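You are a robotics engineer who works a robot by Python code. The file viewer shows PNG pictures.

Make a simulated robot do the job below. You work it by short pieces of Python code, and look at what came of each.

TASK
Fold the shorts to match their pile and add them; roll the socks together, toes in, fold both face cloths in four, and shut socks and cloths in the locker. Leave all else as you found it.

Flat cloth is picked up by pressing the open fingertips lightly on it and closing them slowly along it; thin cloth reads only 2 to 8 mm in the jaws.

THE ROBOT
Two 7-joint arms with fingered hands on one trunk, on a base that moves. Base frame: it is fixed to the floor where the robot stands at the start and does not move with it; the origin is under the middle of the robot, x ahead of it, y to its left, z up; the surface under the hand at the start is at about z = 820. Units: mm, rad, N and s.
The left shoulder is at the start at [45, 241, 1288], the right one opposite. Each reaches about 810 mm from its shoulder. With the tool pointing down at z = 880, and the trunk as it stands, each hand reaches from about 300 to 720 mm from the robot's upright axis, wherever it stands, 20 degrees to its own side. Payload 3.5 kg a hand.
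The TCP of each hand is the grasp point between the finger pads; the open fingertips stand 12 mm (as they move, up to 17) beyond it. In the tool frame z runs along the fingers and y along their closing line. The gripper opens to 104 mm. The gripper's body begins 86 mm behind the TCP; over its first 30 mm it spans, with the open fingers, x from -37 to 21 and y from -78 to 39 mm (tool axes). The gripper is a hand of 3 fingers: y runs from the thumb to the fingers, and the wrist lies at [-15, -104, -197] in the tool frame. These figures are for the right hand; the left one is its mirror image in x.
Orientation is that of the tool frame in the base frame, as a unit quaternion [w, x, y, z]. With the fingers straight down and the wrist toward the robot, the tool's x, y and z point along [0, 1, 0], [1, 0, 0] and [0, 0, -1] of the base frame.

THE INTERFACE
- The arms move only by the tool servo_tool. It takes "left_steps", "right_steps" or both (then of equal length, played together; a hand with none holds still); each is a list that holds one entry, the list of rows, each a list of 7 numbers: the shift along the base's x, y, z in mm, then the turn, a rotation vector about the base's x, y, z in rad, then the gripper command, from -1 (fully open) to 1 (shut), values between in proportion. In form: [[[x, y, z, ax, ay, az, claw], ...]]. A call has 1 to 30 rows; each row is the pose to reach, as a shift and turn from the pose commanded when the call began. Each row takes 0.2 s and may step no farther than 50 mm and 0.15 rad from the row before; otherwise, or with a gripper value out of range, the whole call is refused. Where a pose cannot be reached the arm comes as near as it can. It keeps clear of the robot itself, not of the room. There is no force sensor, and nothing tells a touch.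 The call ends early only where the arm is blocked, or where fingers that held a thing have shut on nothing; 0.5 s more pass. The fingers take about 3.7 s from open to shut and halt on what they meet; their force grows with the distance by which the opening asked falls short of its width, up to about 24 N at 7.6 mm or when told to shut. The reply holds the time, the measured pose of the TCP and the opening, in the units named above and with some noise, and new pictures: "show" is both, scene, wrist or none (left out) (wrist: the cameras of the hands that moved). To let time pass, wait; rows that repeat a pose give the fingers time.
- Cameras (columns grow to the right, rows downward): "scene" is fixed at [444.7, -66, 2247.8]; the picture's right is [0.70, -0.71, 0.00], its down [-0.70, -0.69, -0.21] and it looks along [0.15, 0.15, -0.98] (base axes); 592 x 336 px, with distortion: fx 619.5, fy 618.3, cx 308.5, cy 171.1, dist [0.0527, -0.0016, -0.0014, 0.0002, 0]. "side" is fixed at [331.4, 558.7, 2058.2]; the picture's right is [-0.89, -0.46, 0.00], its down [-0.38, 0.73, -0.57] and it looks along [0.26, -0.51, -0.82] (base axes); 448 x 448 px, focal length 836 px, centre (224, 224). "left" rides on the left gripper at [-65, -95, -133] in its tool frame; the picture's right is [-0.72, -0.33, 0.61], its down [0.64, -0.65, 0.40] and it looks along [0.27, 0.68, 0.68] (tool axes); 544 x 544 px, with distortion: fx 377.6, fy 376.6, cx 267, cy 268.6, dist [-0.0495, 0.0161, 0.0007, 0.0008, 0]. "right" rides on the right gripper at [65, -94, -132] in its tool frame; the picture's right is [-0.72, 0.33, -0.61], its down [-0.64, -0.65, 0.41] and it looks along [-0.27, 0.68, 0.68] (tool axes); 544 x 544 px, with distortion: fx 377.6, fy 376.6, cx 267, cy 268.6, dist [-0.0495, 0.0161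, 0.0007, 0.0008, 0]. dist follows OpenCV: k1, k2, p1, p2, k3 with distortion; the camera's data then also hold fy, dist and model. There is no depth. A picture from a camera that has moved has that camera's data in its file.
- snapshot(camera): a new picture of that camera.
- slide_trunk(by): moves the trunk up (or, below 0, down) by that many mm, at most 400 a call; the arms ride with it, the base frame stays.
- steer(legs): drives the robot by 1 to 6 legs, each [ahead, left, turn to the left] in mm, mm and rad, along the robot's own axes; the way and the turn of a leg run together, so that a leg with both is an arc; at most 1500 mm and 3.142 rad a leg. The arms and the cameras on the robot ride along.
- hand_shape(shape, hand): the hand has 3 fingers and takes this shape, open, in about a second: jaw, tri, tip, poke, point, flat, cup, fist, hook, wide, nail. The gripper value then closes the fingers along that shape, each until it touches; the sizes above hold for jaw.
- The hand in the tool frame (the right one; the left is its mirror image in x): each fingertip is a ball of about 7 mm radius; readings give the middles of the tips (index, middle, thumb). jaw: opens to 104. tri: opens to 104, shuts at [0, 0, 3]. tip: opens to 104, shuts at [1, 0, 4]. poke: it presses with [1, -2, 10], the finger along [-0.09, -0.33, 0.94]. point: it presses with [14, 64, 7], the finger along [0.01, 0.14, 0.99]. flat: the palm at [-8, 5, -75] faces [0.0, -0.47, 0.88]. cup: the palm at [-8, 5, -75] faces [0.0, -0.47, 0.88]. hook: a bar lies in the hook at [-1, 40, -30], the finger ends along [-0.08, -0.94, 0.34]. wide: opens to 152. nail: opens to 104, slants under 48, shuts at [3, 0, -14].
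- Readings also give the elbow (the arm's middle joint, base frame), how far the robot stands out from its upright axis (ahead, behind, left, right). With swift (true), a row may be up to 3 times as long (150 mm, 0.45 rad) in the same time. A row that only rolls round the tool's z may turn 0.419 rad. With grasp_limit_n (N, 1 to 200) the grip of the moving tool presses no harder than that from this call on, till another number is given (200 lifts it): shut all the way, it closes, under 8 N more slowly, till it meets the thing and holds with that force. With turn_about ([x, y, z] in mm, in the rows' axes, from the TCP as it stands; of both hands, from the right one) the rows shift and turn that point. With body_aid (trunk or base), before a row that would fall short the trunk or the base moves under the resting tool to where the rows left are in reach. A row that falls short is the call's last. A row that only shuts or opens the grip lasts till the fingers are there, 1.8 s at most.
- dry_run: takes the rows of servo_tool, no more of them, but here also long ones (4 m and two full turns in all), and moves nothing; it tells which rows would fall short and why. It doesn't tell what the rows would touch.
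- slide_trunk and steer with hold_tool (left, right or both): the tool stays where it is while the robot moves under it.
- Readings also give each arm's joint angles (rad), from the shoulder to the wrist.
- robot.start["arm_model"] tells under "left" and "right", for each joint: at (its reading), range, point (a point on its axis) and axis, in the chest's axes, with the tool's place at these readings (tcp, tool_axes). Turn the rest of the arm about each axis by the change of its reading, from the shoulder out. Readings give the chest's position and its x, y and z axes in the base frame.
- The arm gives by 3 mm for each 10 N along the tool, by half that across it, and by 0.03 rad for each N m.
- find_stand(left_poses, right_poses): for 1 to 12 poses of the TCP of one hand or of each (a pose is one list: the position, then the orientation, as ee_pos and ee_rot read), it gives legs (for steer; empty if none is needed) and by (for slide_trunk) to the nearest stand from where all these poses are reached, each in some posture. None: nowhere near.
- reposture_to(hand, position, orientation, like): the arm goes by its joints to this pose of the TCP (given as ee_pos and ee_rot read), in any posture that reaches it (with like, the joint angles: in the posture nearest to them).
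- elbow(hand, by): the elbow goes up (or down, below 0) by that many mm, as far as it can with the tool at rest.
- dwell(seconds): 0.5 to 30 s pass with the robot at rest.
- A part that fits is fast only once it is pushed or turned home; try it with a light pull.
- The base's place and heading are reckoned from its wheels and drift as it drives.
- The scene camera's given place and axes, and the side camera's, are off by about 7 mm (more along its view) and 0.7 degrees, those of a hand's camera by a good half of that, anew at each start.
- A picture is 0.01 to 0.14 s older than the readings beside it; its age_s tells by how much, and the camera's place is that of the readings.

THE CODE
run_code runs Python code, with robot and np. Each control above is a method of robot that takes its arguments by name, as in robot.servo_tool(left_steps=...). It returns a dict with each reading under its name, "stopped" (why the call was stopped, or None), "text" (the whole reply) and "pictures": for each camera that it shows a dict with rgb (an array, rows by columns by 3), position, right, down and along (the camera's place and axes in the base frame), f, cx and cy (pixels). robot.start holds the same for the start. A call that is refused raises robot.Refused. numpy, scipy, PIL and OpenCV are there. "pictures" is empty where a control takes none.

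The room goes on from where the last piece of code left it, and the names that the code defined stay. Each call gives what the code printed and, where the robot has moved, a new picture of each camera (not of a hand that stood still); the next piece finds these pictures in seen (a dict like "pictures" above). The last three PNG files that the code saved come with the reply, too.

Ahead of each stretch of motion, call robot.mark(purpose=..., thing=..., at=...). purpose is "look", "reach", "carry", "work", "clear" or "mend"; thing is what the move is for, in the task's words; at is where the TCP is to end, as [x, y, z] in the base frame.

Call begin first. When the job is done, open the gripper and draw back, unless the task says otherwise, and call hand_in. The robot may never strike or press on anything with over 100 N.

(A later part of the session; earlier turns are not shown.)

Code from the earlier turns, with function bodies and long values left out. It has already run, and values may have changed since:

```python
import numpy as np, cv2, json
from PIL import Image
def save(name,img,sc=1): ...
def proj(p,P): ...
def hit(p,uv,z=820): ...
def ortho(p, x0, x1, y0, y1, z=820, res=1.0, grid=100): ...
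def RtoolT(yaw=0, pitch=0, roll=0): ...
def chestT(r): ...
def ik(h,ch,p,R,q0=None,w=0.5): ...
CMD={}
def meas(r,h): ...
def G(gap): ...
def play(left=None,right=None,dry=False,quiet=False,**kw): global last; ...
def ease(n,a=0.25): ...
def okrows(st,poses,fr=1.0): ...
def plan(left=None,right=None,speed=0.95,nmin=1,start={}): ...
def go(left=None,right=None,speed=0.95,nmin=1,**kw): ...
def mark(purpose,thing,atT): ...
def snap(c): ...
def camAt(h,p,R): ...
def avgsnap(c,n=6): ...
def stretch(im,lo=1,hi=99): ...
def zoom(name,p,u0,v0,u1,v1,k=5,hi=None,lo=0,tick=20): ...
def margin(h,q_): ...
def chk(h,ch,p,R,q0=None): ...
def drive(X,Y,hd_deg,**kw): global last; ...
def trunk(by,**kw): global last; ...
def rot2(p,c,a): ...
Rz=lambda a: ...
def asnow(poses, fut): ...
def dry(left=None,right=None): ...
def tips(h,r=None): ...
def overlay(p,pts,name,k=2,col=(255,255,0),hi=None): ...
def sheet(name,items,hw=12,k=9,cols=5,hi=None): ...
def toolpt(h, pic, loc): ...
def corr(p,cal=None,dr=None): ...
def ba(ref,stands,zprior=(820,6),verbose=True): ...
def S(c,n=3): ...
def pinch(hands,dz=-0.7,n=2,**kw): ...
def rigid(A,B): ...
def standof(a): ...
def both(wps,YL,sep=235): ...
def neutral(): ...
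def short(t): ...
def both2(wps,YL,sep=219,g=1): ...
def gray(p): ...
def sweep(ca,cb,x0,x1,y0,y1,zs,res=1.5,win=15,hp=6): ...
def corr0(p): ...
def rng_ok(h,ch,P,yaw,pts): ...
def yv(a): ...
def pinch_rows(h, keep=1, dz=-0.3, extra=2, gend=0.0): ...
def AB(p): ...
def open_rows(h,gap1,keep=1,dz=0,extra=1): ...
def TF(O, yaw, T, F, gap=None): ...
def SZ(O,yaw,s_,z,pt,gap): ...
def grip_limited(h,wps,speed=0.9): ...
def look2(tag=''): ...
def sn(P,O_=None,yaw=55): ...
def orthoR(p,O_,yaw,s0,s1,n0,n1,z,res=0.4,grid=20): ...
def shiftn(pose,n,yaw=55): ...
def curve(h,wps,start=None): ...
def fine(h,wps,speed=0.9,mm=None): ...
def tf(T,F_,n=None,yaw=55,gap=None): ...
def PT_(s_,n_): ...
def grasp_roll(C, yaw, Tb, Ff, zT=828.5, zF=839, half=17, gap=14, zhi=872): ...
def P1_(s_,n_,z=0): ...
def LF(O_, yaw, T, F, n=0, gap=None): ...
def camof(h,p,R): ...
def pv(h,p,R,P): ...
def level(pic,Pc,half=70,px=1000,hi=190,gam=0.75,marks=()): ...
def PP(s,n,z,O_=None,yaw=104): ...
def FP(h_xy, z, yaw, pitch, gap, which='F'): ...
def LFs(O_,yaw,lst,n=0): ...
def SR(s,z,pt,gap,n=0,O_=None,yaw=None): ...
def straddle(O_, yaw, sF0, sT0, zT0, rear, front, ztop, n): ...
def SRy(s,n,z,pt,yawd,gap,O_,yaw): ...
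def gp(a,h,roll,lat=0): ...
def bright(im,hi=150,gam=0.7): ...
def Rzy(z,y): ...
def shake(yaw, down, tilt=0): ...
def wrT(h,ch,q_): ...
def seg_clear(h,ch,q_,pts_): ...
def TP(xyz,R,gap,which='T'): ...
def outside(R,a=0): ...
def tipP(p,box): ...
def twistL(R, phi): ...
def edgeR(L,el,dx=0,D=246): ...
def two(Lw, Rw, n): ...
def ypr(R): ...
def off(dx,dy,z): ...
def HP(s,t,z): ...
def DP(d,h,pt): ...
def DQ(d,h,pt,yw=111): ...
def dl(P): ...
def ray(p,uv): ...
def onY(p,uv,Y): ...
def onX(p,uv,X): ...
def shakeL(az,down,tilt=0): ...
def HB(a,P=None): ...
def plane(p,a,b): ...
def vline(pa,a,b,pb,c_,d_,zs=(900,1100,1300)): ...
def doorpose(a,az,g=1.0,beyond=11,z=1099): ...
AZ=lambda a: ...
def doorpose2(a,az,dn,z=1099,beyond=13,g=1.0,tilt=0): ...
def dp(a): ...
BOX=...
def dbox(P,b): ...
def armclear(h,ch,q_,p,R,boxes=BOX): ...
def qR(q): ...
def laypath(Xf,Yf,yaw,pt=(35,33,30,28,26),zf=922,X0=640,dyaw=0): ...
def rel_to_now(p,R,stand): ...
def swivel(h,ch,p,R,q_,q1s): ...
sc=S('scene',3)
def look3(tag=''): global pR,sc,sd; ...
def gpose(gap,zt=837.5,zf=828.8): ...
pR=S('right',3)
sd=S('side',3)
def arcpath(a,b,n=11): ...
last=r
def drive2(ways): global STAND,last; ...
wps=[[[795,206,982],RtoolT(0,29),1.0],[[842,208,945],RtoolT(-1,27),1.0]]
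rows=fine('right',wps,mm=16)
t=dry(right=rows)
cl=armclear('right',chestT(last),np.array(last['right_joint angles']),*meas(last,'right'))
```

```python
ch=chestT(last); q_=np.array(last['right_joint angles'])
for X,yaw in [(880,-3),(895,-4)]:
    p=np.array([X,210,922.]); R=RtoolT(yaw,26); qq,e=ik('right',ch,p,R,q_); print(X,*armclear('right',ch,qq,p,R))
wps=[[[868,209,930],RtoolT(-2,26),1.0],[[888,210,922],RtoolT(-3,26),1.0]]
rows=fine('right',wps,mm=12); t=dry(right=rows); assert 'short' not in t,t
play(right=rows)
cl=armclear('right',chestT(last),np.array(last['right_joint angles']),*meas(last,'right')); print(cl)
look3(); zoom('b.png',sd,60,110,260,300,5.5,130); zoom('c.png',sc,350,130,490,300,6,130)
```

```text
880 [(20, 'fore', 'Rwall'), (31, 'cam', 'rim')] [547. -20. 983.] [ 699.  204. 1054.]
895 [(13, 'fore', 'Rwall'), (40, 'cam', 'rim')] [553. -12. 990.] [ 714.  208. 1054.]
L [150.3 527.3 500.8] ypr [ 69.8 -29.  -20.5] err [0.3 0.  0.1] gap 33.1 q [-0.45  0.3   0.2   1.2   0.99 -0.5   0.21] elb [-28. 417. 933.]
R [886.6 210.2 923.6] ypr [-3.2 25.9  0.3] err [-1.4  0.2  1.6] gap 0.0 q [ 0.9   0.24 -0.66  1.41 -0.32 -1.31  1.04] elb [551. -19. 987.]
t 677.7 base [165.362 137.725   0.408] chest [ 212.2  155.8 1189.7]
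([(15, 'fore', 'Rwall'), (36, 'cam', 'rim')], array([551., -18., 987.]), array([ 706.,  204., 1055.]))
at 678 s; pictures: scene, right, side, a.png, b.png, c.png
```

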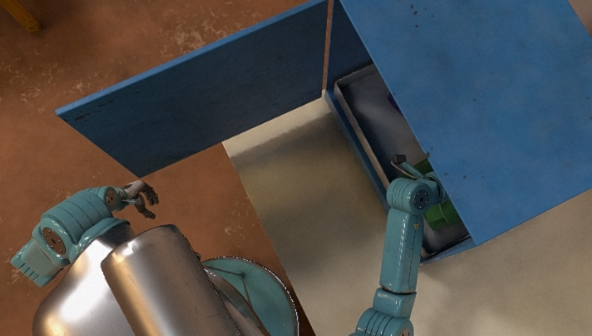

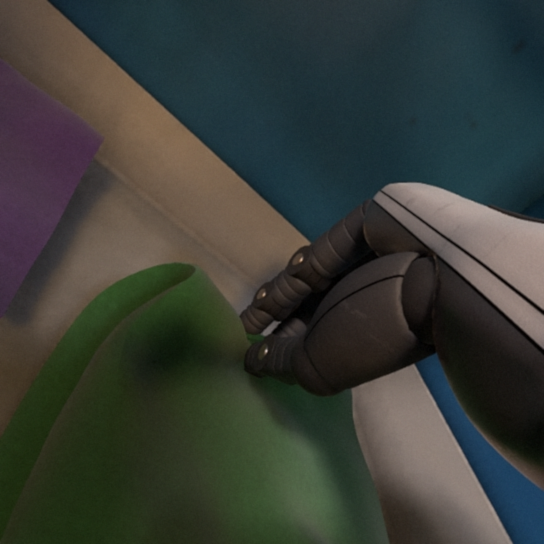

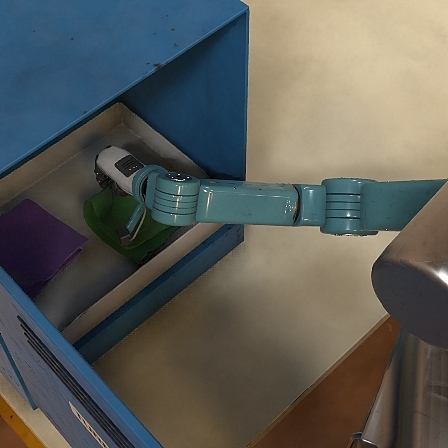

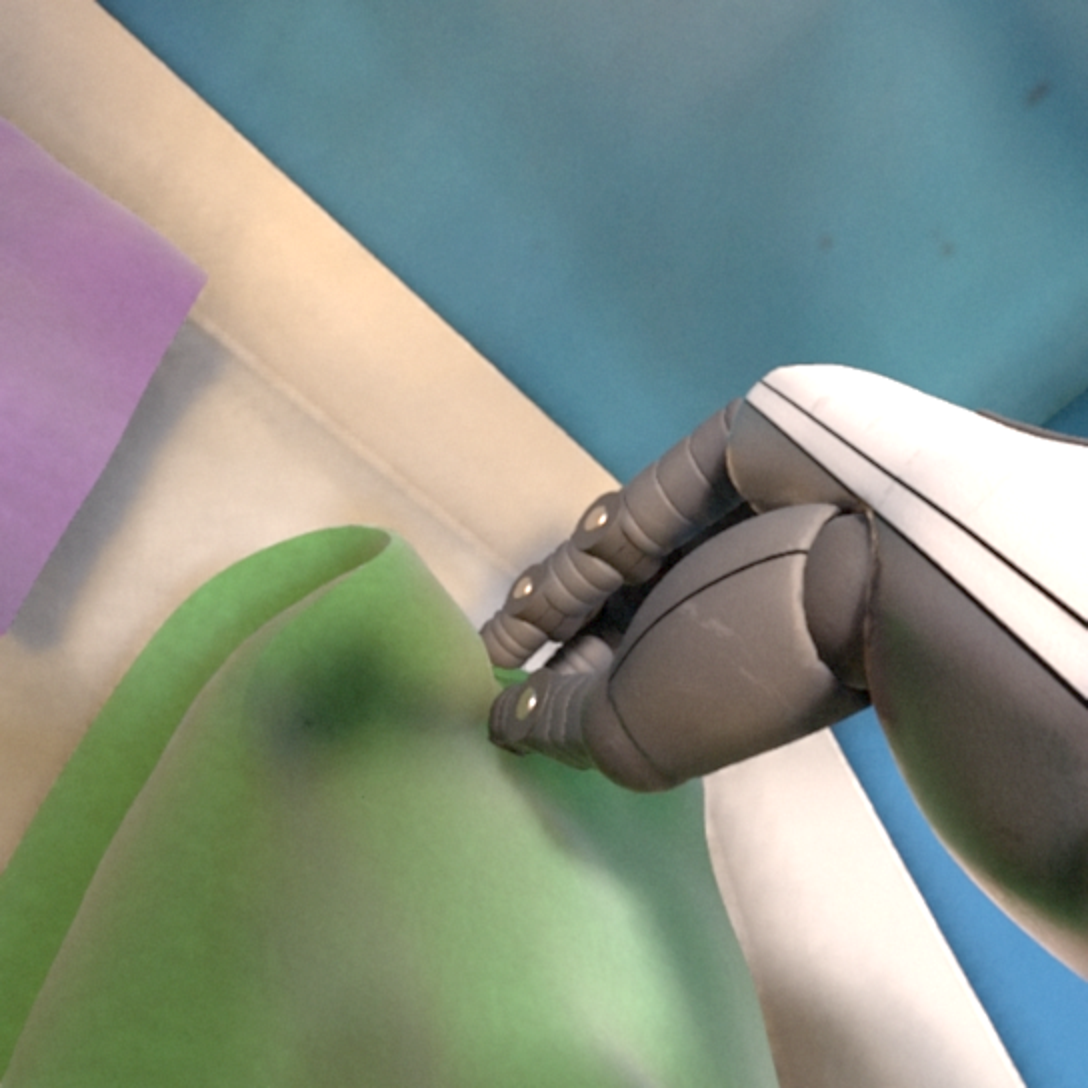

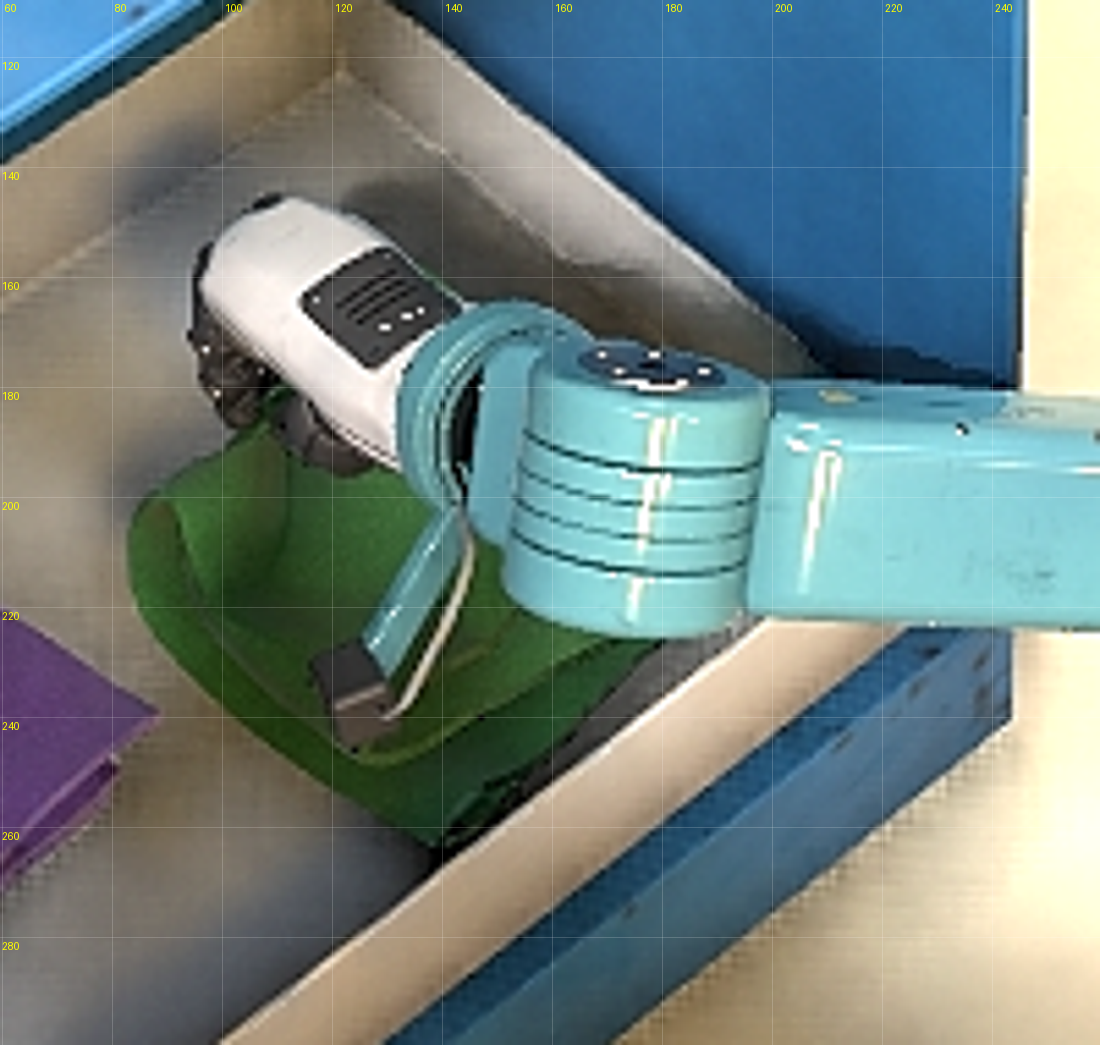

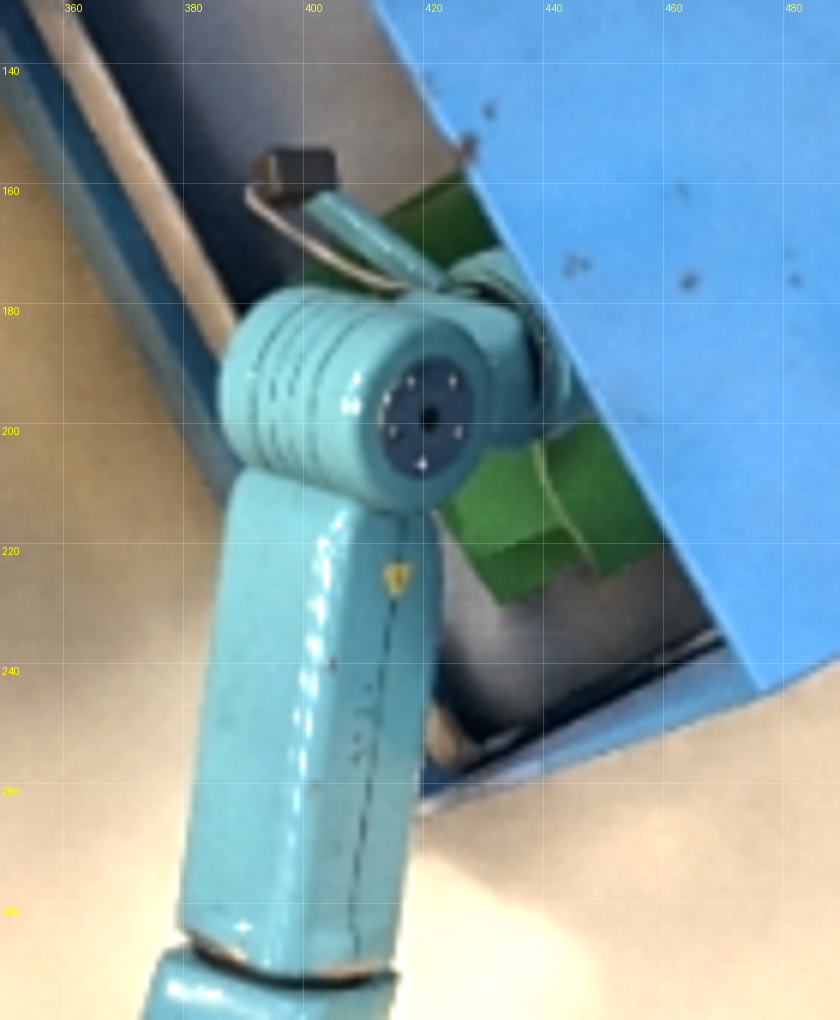

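```python
ch=chestT(last); q_=np.array(last['right_joint angles'])
for X,Y,yaw,pt in [(920,210,-4,26),(920,210,-10,26),(920,210,-14,28),(920,212,-10,32),(930,212,-14,28)]:
    p=np.array([X,Y,925.]); R=RtoolT(yaw,pt); qq,e=ik('right',ch,p,R,q_); print(X,Y,yaw,pt,round(margin('right',qq),2),*armclear('right',ch,qq,p,R))
# fixed-camera offsets from the tray's front right rim corner (713,96,951)
oS=np.array([713,96,951])-hit(sd,(233,195),956); oC=np.array([713,96,951])-hit(sc,(427,256),956); print(oS.round(),oC.round())
for n,uv,z in [('top FL',(125,248),922),('bottom FL',(138,263),908),('fold L',(87,200),925),('bottom L',(90,225),908),('bottom front',(178,228),908),('top front',(165,226),918)]: print(n,(hit(sd,uv,z)+oS).round())
for n,uv,z in [('top FR',(450,226),915),('L4 FR',(433,230),907),('L3 FR',(429,222),910),('left edge',(415,164),908)]: print(n,(hit(sc,uv,z)+oC).round())
sd8=S('side',8); zoom('a.png',sd8,70,170,210,280,8,90)
```

```text
920 210 -4 26 0.61 [(1, 'fore', 'Rwall'), (43, 'fore', 'rim')] [ 563.   -4. 1006.] [ 739.  208. 1057.]
920 210 -10 26 0.55 [(12, 'fore', 'Rwall'), (45, 'fore', 'rim')] [ 563.   14. 1012.] [ 740.  226. 1057.]
920 210 -14 28 0.52 [(21, 'fore', 'Rwall'), (42, 'fore', 'rim')] [ 561.   25. 1015.] [ 737.  240. 1050.]
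920 212 -10 32 0.56 [(19, 'fore', 'Rwall'), (31, 'fore', 'rim')] [ 557.   11. 1004.] [ 727.  231. 1037.]
930 212 -14 28 0.51 [(19, 'fore', 'Rwall'), (43, 'fore', 'rim')] [ 565.   32. 1023.] [ 747.  242. 1050.]
[-7. 39. -5.] [ 8. 30. -5.]
top FL [774. 280. 917.]
bottom FL [745. 279. 903.]
fold L [891. 266. 920.]
bottom L [858. 289. 903.]
bottom front [752. 185. 903.]
top front [764. 203. 913.]
top FR [796. 130. 910.]
L4 FR [761. 139. 902.]
L3 FR [761. 158. 905.]
left edge [795. 285. 903.]
at 678 s; pictures: a.png
```

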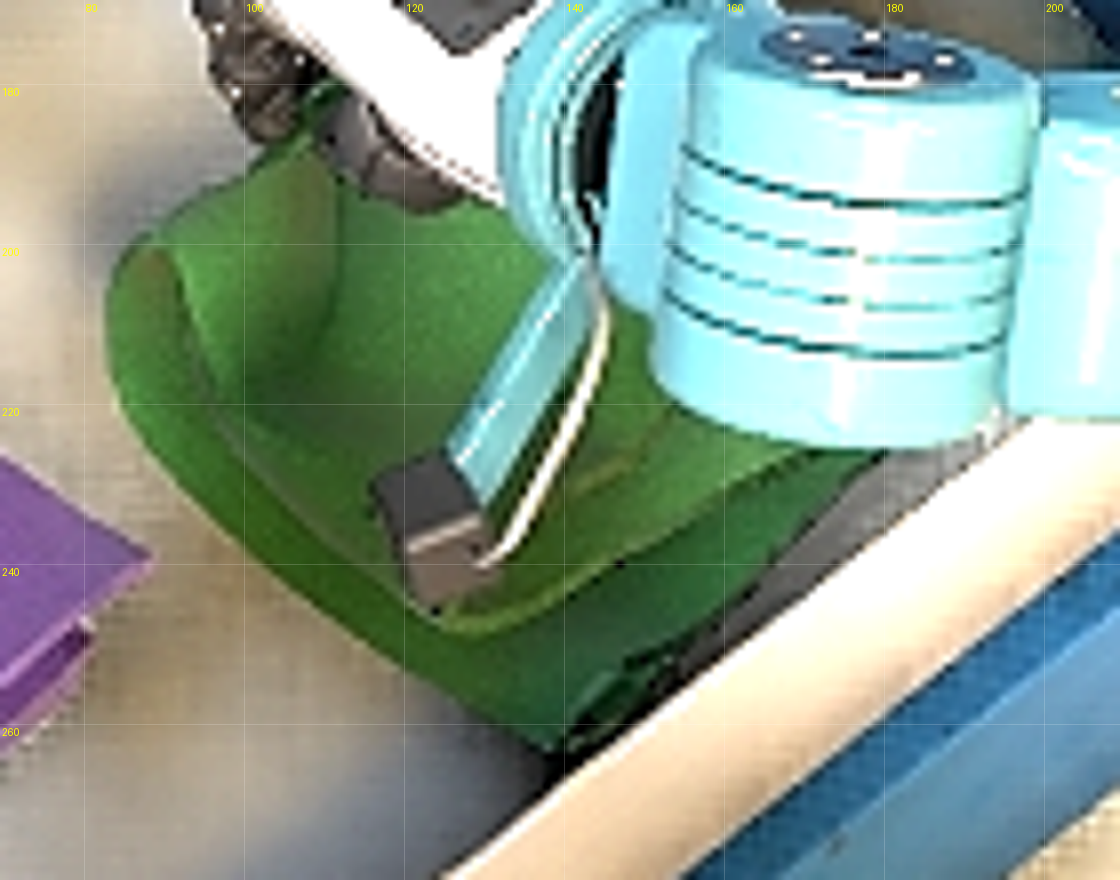

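```python
rows=fine('right',[[[922,210,925],RtoolT(-11,28),1.0]],mm=10); t=dry(right=rows); assert 'short' not in t,t
play(right=rows)
cl=armclear('right',chestT(last),np.array(last['right_joint angles']),*meas(last,'right')); print(cl)
mark('clear','green face cloth',[900,212,962])
rows=open_rows('right',22,keep=-0.2,dz=8,extra=2)
st=list(rows[-1])
r2=plan(right=[[st[0]+[-5,1,16],None,None],[st[0]+[-22,4,30],RtoolT(-10,28),None]],start={'right':st},nmin=4)['right']
t=dry(right=rows+r2); assert 'short' not in t,t
play(right=rows+r2)
cl=armclear('right',chestT(last),np.array(last['right_joint angles']),*meas(last,'right')); print(cl)
look3(); zoom('b.png',sd,50,110,250,300,5.5,110); zoom('c.png',sc,350,130,490,300,6,130)
```

```text
L [150.4 527.3 500.7] ypr [ 69.8 -29.  -20.5] err [0.4 0.  0. ] gap 33.1 q [-0.45  0.3   0.2   1.2   0.99 -0.5   0.21] elb [-28. 417. 933.]
R [921.7 209.9 926.1] ypr [-11.1  28.   -0.2] err [-0.3 -0.1  1.1] gap 0.0 q [ 1.01  0.14 -0.66  1.13 -0.44 -1.29  1.16] elb [ 561.   17. 1010.]
t 678.8 base [165.362 137.725   0.408] chest [ 212.6  156.1 1189.6]
([(16, 'fore', 'Rwall'), (41, 'fore', 'rim')], array([ 561.,   18., 1010.]), array([ 738.,  231., 1051.]))
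L [150.4 527.3 500.7] ypr [ 69.8 -29.  -20.5] err [0.4 0.  0. ] gap 33.1 q [-0.45  0.3   0.2   1.2   0.99 -0.5   0.21] elb [-28. 417. 933.]
R [902.1 213.2 963.4] ypr [-10.3  28.3   0. ] err [-0.1 -0.4  0.4] gap 23.8 q [ 1.    0.15 -0.64  1.31 -0.42 -1.41  1.07] elb [ 561.   13. 1009.]
t 681.3 base [165.362 137.725   0.408] chest [ 212.7  155.9 1189.6]
([(23, 'fore', 'Rwall'), (67, 'fore', 'rim')], array([ 561.,   13., 1009.]), array([ 717.,  231., 1088.]))
at 681 s; pictures: scene, right, side, a.png, b.png, c.png
```

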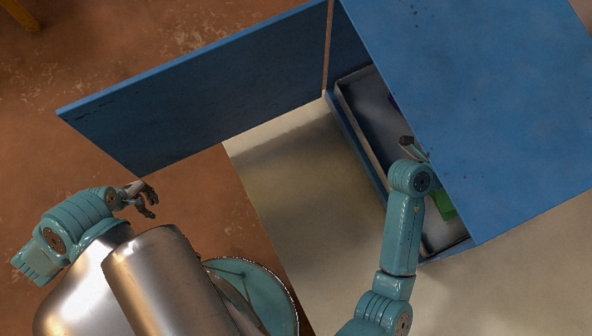

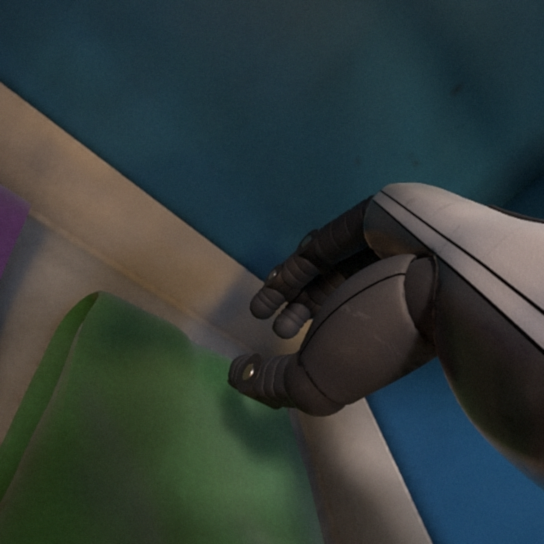

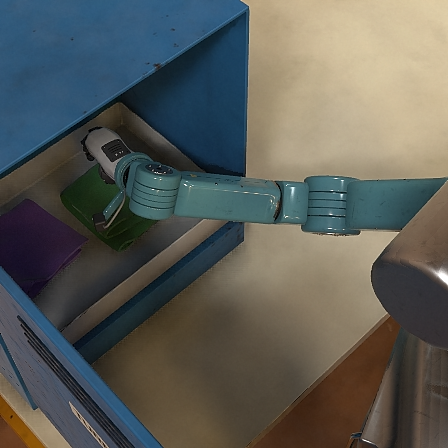

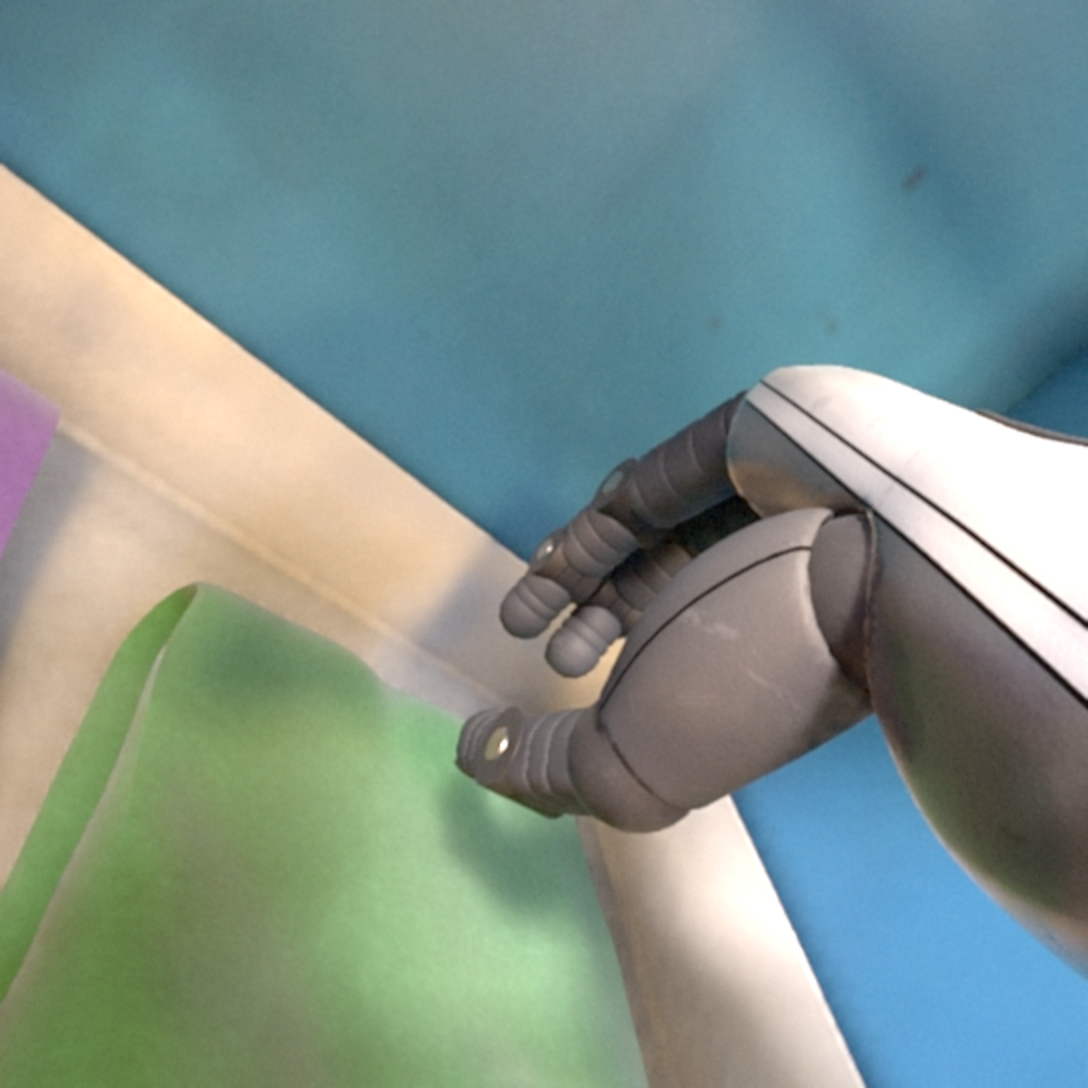

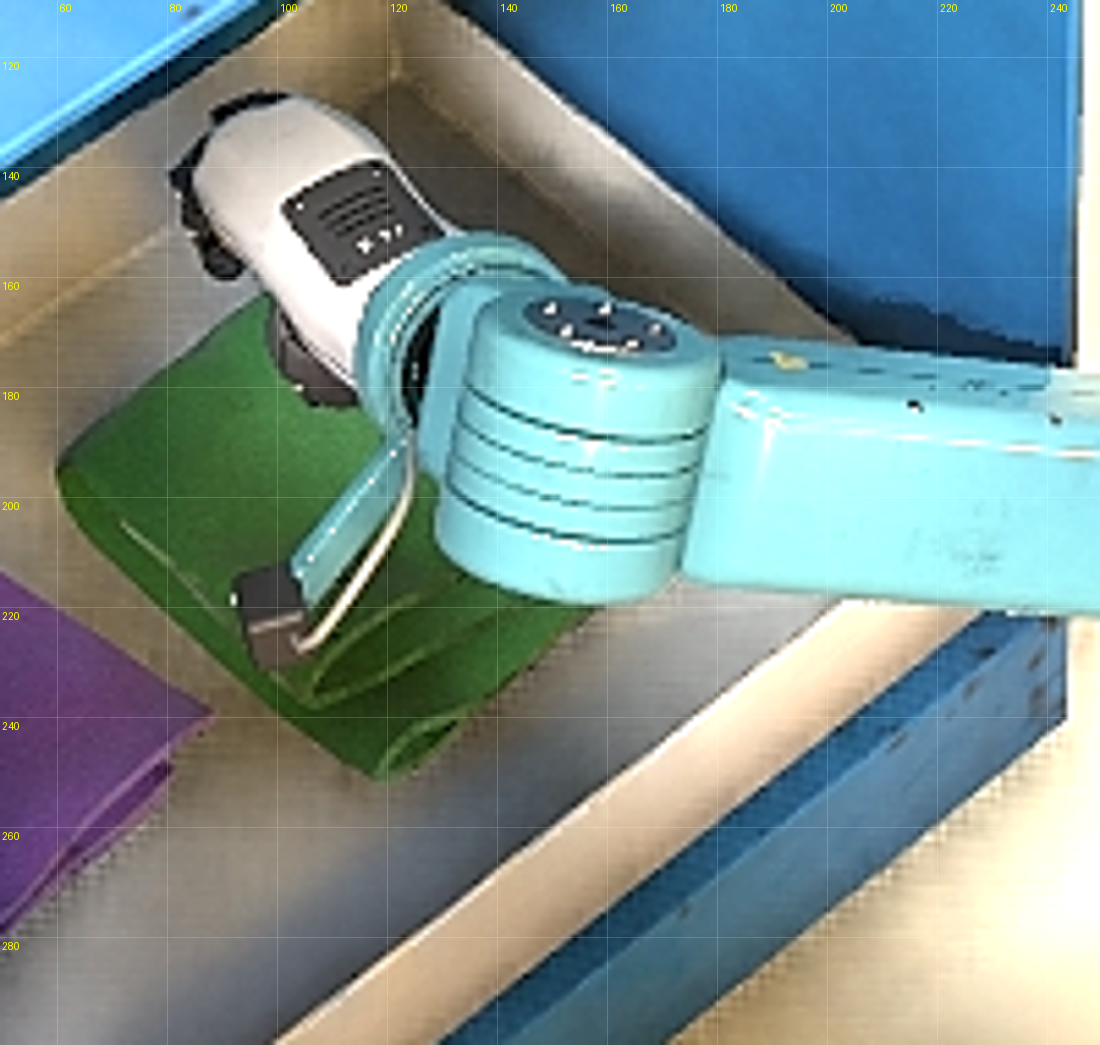

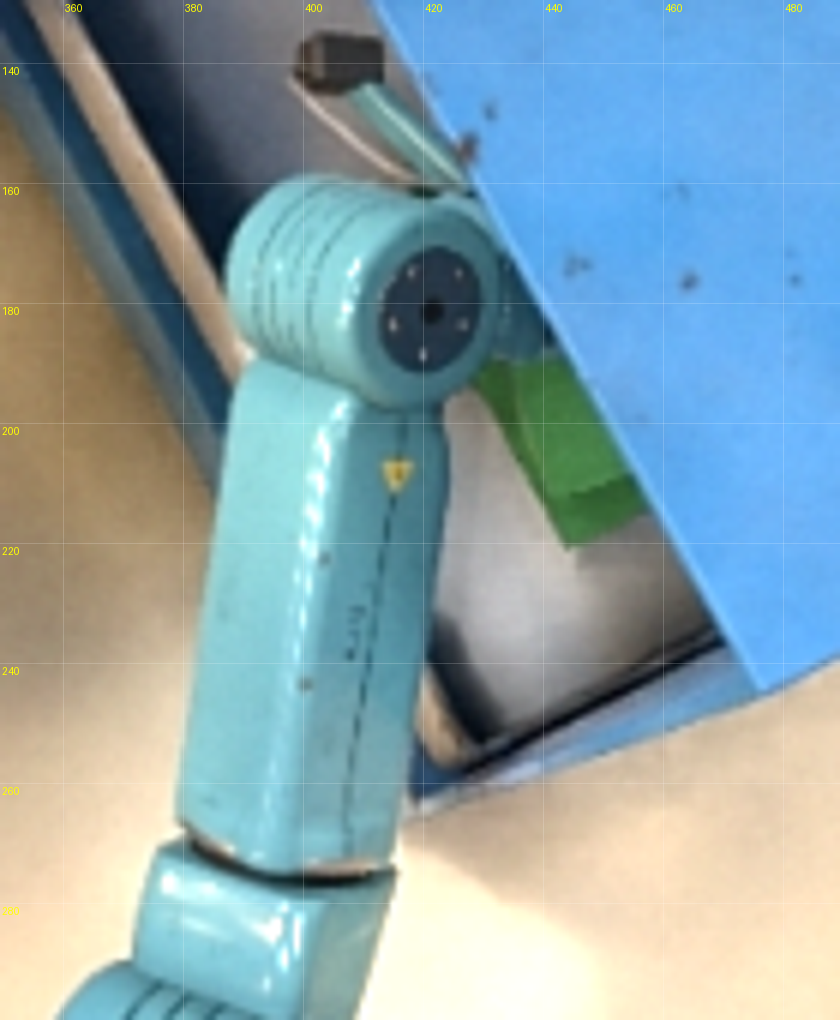

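```python
rows=fine('right',[[[850,212,972],RtoolT(-5,22),G(28)],[[795,208,968],RtoolT(0,14),G(30)]],mm=25); t=dry(right=rows); assert 'short' not in t,t
play(right=rows)
cl=armclear('right',chestT(last),np.array(last['right_joint angles']),*meas(last,'right')); print(cl)
look3(); pR=S('right',6); Image.fromarray(bright(pR['rgb'],110)).resize((1088,1088),Image.BICUBIC).save('a.png'); zoom('b.png',S('side',6),50,110,250,300,5.5,100)
save('c.png',bright(ortho(pR,730,980,90,340,912,0.25,20),110))
```

```text
L [150.4 527.4 500.7] ypr [ 69.8 -29.  -20.5] err [0.4 0.1 0. ] gap 33.1 q [-0.45  0.3   0.2   1.21  0.99 -0.5   0.21] elb [-28. 417. 933.]
R [794.9 207.7 968.2] ypr [ 0.1 14.1 -0. ] err [-0.1 -0.3  0.2] gap 30.8 q [ 0.87  0.22 -0.57  1.79 -0.15 -1.74  0.84] elb [545. -18. 979.]
t 682.8 base [165.362 137.725   0.408] chest [ 212.8  155.9 1189.2]
([(44, 'thumb', 'rim'), (48, 'fore', 'Rwall')], array([544., -18., 980.]), array([ 646.,  192., 1134.]))
at 683 s; pictures: scene, right, side, a.png, b.png, c.png
```

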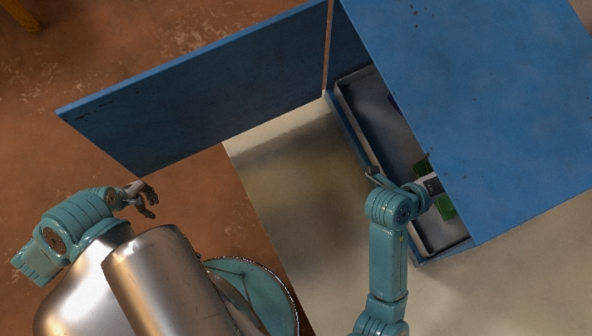

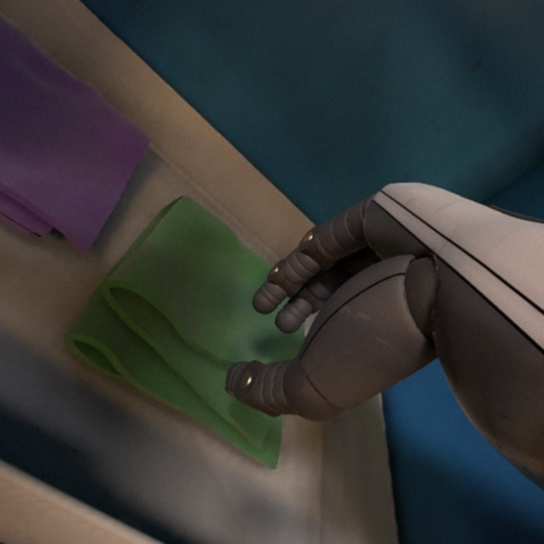

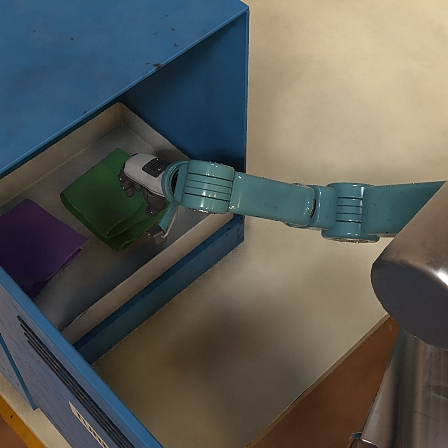

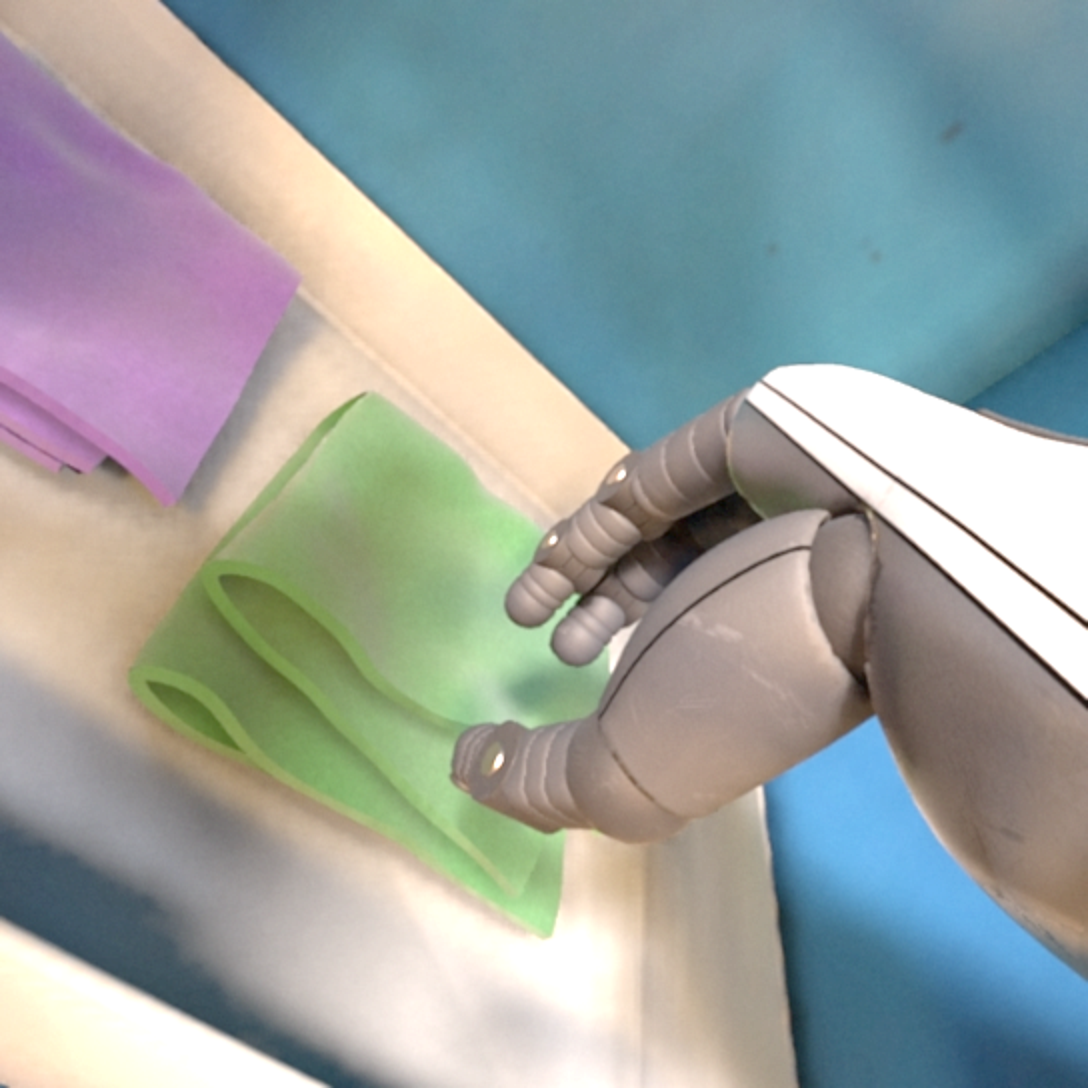

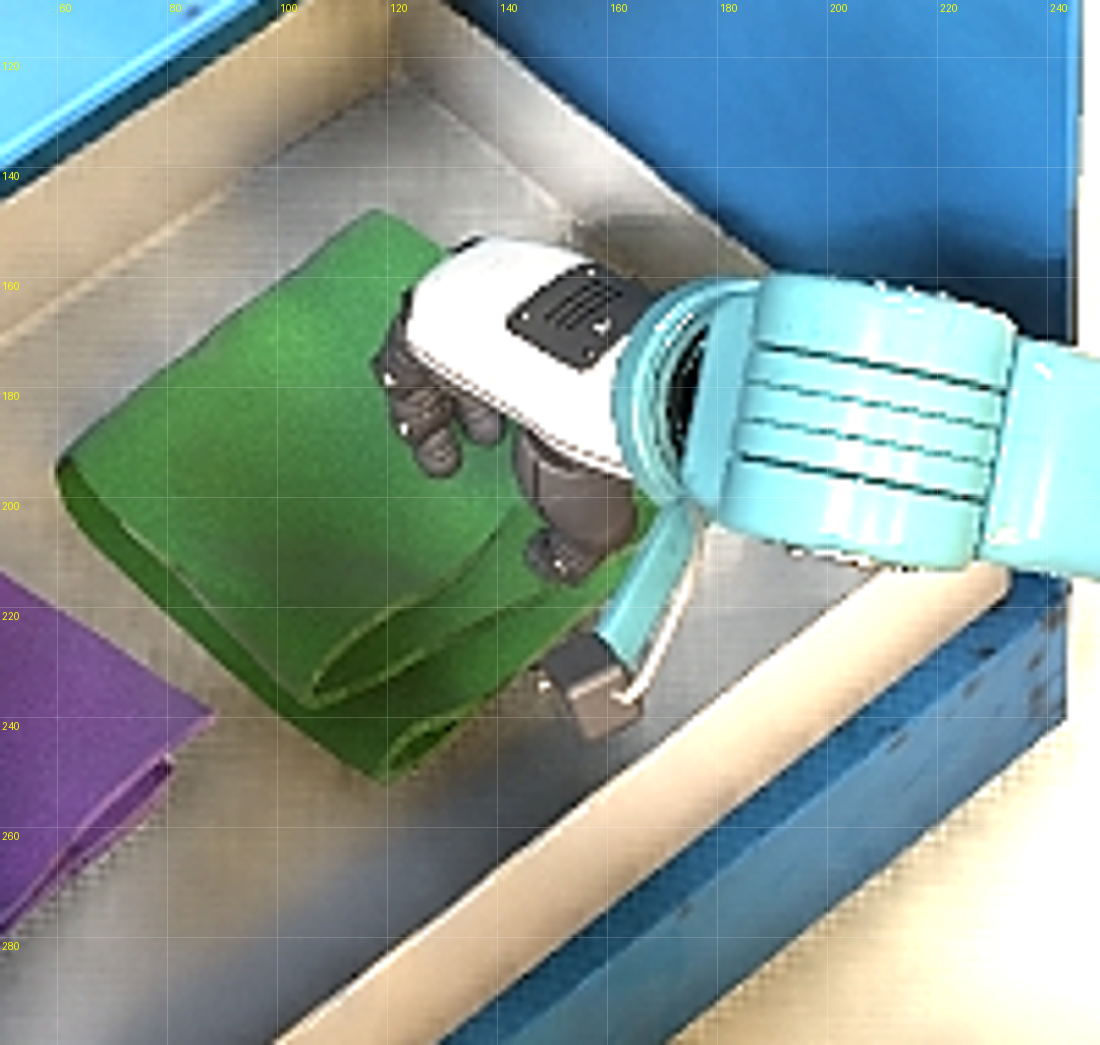

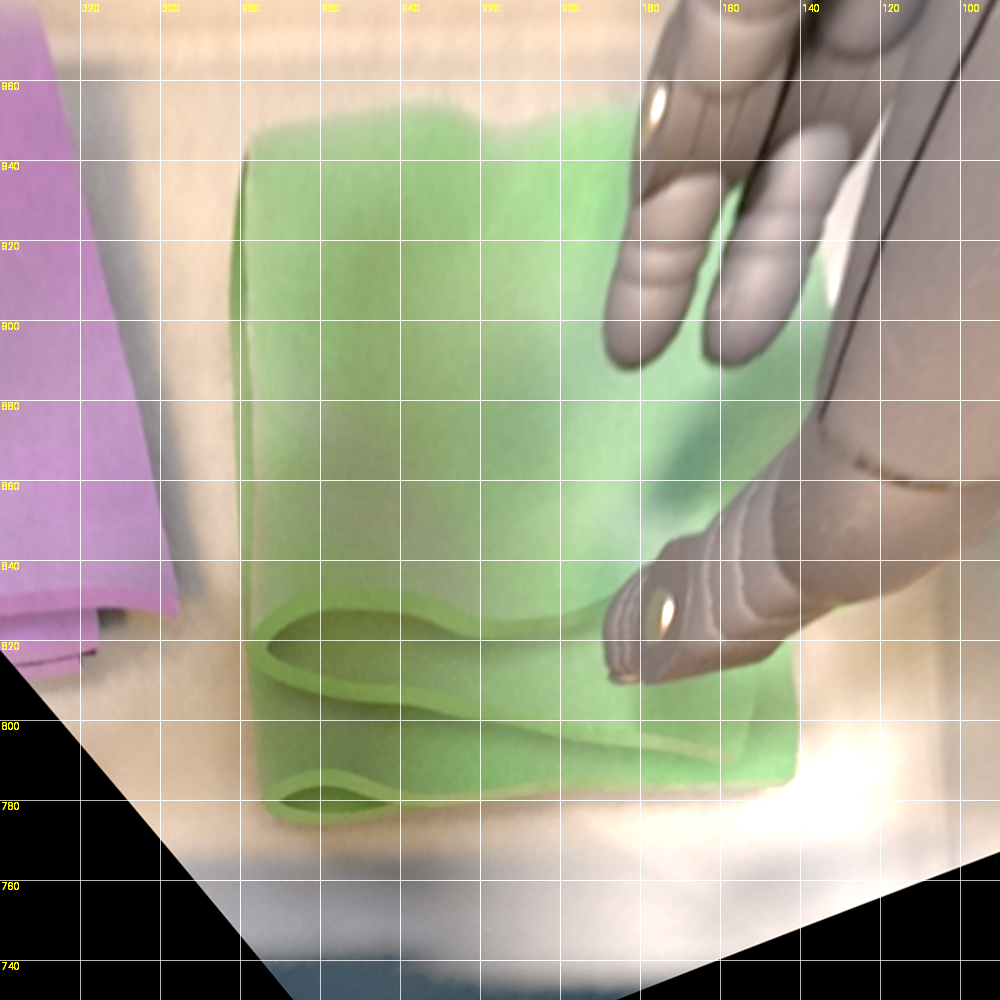

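```python
pG2=pR
Rm=RtoolT(0,20)
a0=TP([843,216,945],Rm,28); a1=TP([843,216,920.5],Rm,28)
mark('mend','green face cloth',TP([818,216,920],Rm,28)[0])
rows=fine('right',[[a0[0]+[-12,-2,2],RtoolT(0,18),G(28)],[a0[0]+[0,0,-10],Rm,G(28)],list(a1)],mm=14); t=dry(right=rows); assert 'short' not in t,t
play(right=rows); print(tips('right').round(1))
pR=S('right',4); Image.fromarray(bright(pR['rgb'],110)).resize((1088,1088),Image.BICUBIC).save('a.png')
```

```text
L [150.4 527.4 500.8] ypr [ 69.8 -29.  -20.5] err [0.4 0.1 0.1] gap 33.1 q [-0.45  0.3   0.2   1.2   1.   -0.5   0.21] elb [-27. 418. 934.]
R [862.7 216.6 931.4] ypr [ 0.  20.1  0.1] err [0.1 0.6 1. ] gap 29.6 q [ 0.89  0.22 -0.6   1.5  -0.21 -1.41  0.92] elb [549. -16. 986.]
t 684.8 base [165.362 137.725   0.408] chest [ 212.5  155.8 1190. ]
[[884.1 222.6 935.3]
 [883.8 205.5 934.9]
 [843.7 216.7 920.7]]
at 685 s; pictures: scene, right, side, a.png
```

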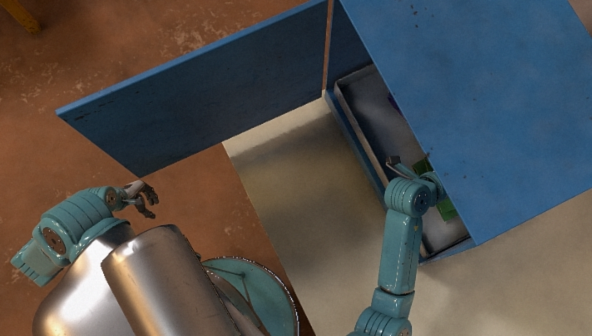

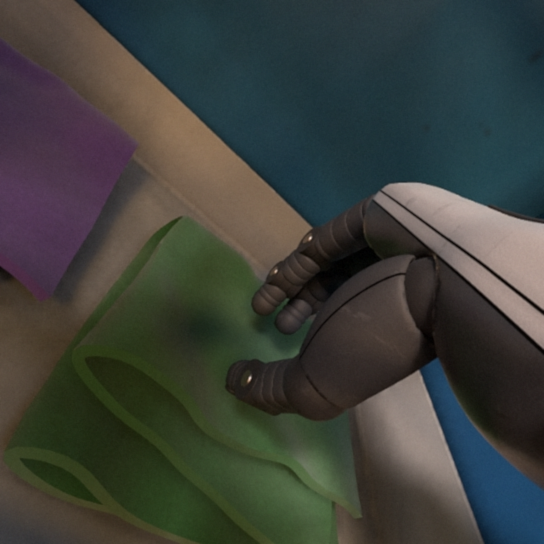

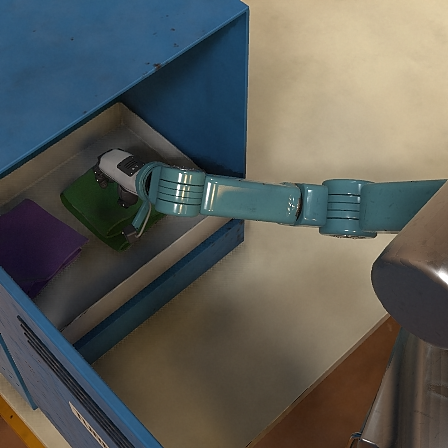

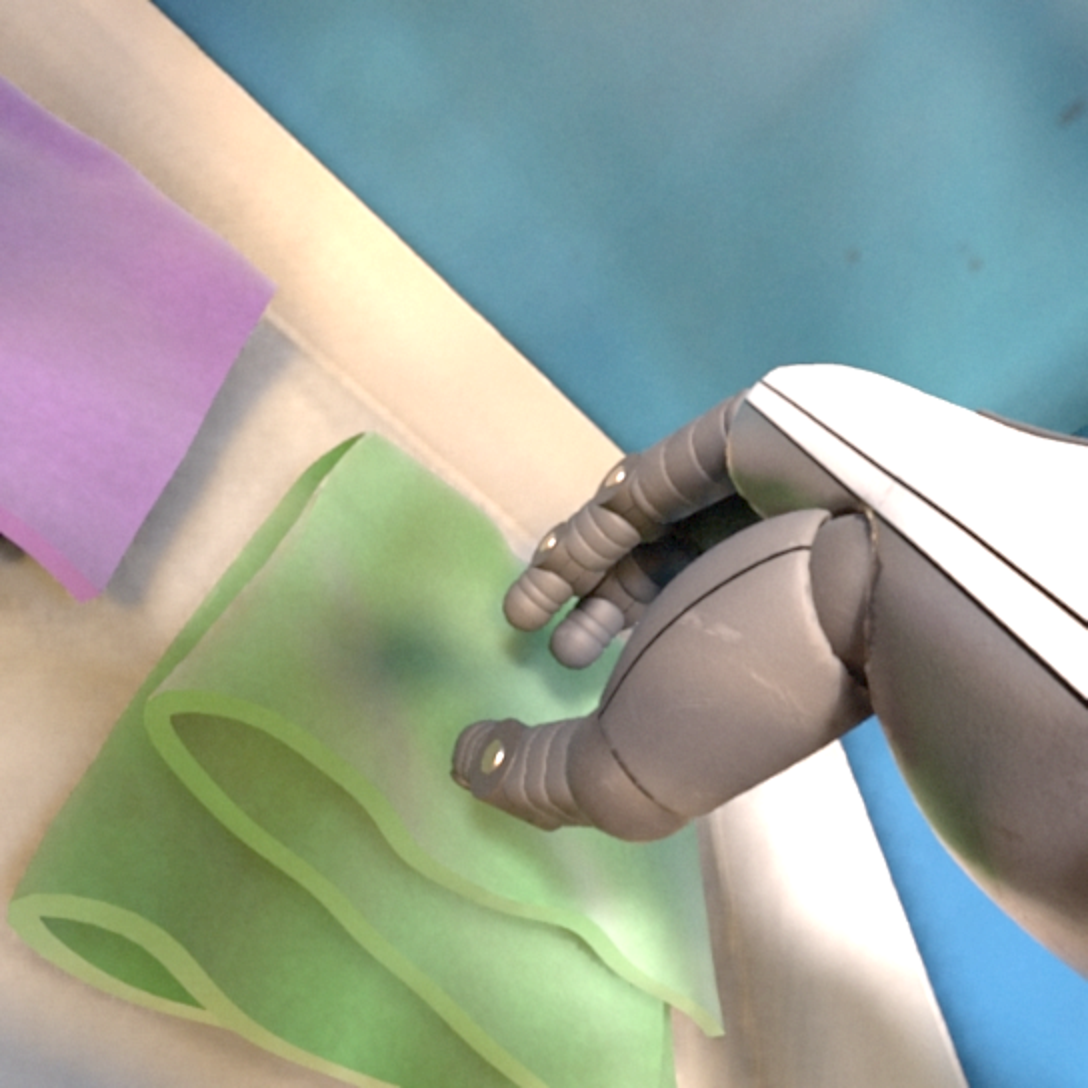

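```python
pG3=pR
p0,R0,g0=CMD['right']
rows=[(p0+[-d,0,-0.7],R0,g0) for d in (2,5,9,12,14)]
play(right=rows); print(tips('right').round(1))
pR=S('right',4); Image.fromarray(bright(pR['rgb'],110)).resize((1088,1088),Image.BICUBIC).save('a.png')
o1=bright(ortho(pG3,750,970,110,310,912,0.33,20),110); o2=bright(ortho(pR,750,970,110,310,912,0.33,20),110)
save('b.png',np.hstack([o1,o2]))
```

```text
L [150.4 527.3 500.8] ypr [ 69.8 -29.  -20.5] err [0.4 0.  0.1] gap 33.1 q [-0.45  0.3   0.2   1.2   1.   -0.5   0.21] elb [-27. 418. 933.]
R [849.  216.2 930.6] ypr [ 0.  20.1  0.1] err [0.4 0.2 0.9] gap 26.1 q [ 0.86  0.23 -0.61  1.56 -0.22 -1.44  0.92] elb [543. -20. 979.]
t 686.1 base [165.362 137.725   0.408] chest [ 212.5  155.8 1190. ]
[[870.3 222.1 934.5]
 [870.1 205.  934.1]
 [830.  216.4 920.7]]
at 686 s; pictures: scene, right, side, a.png, b.png
```

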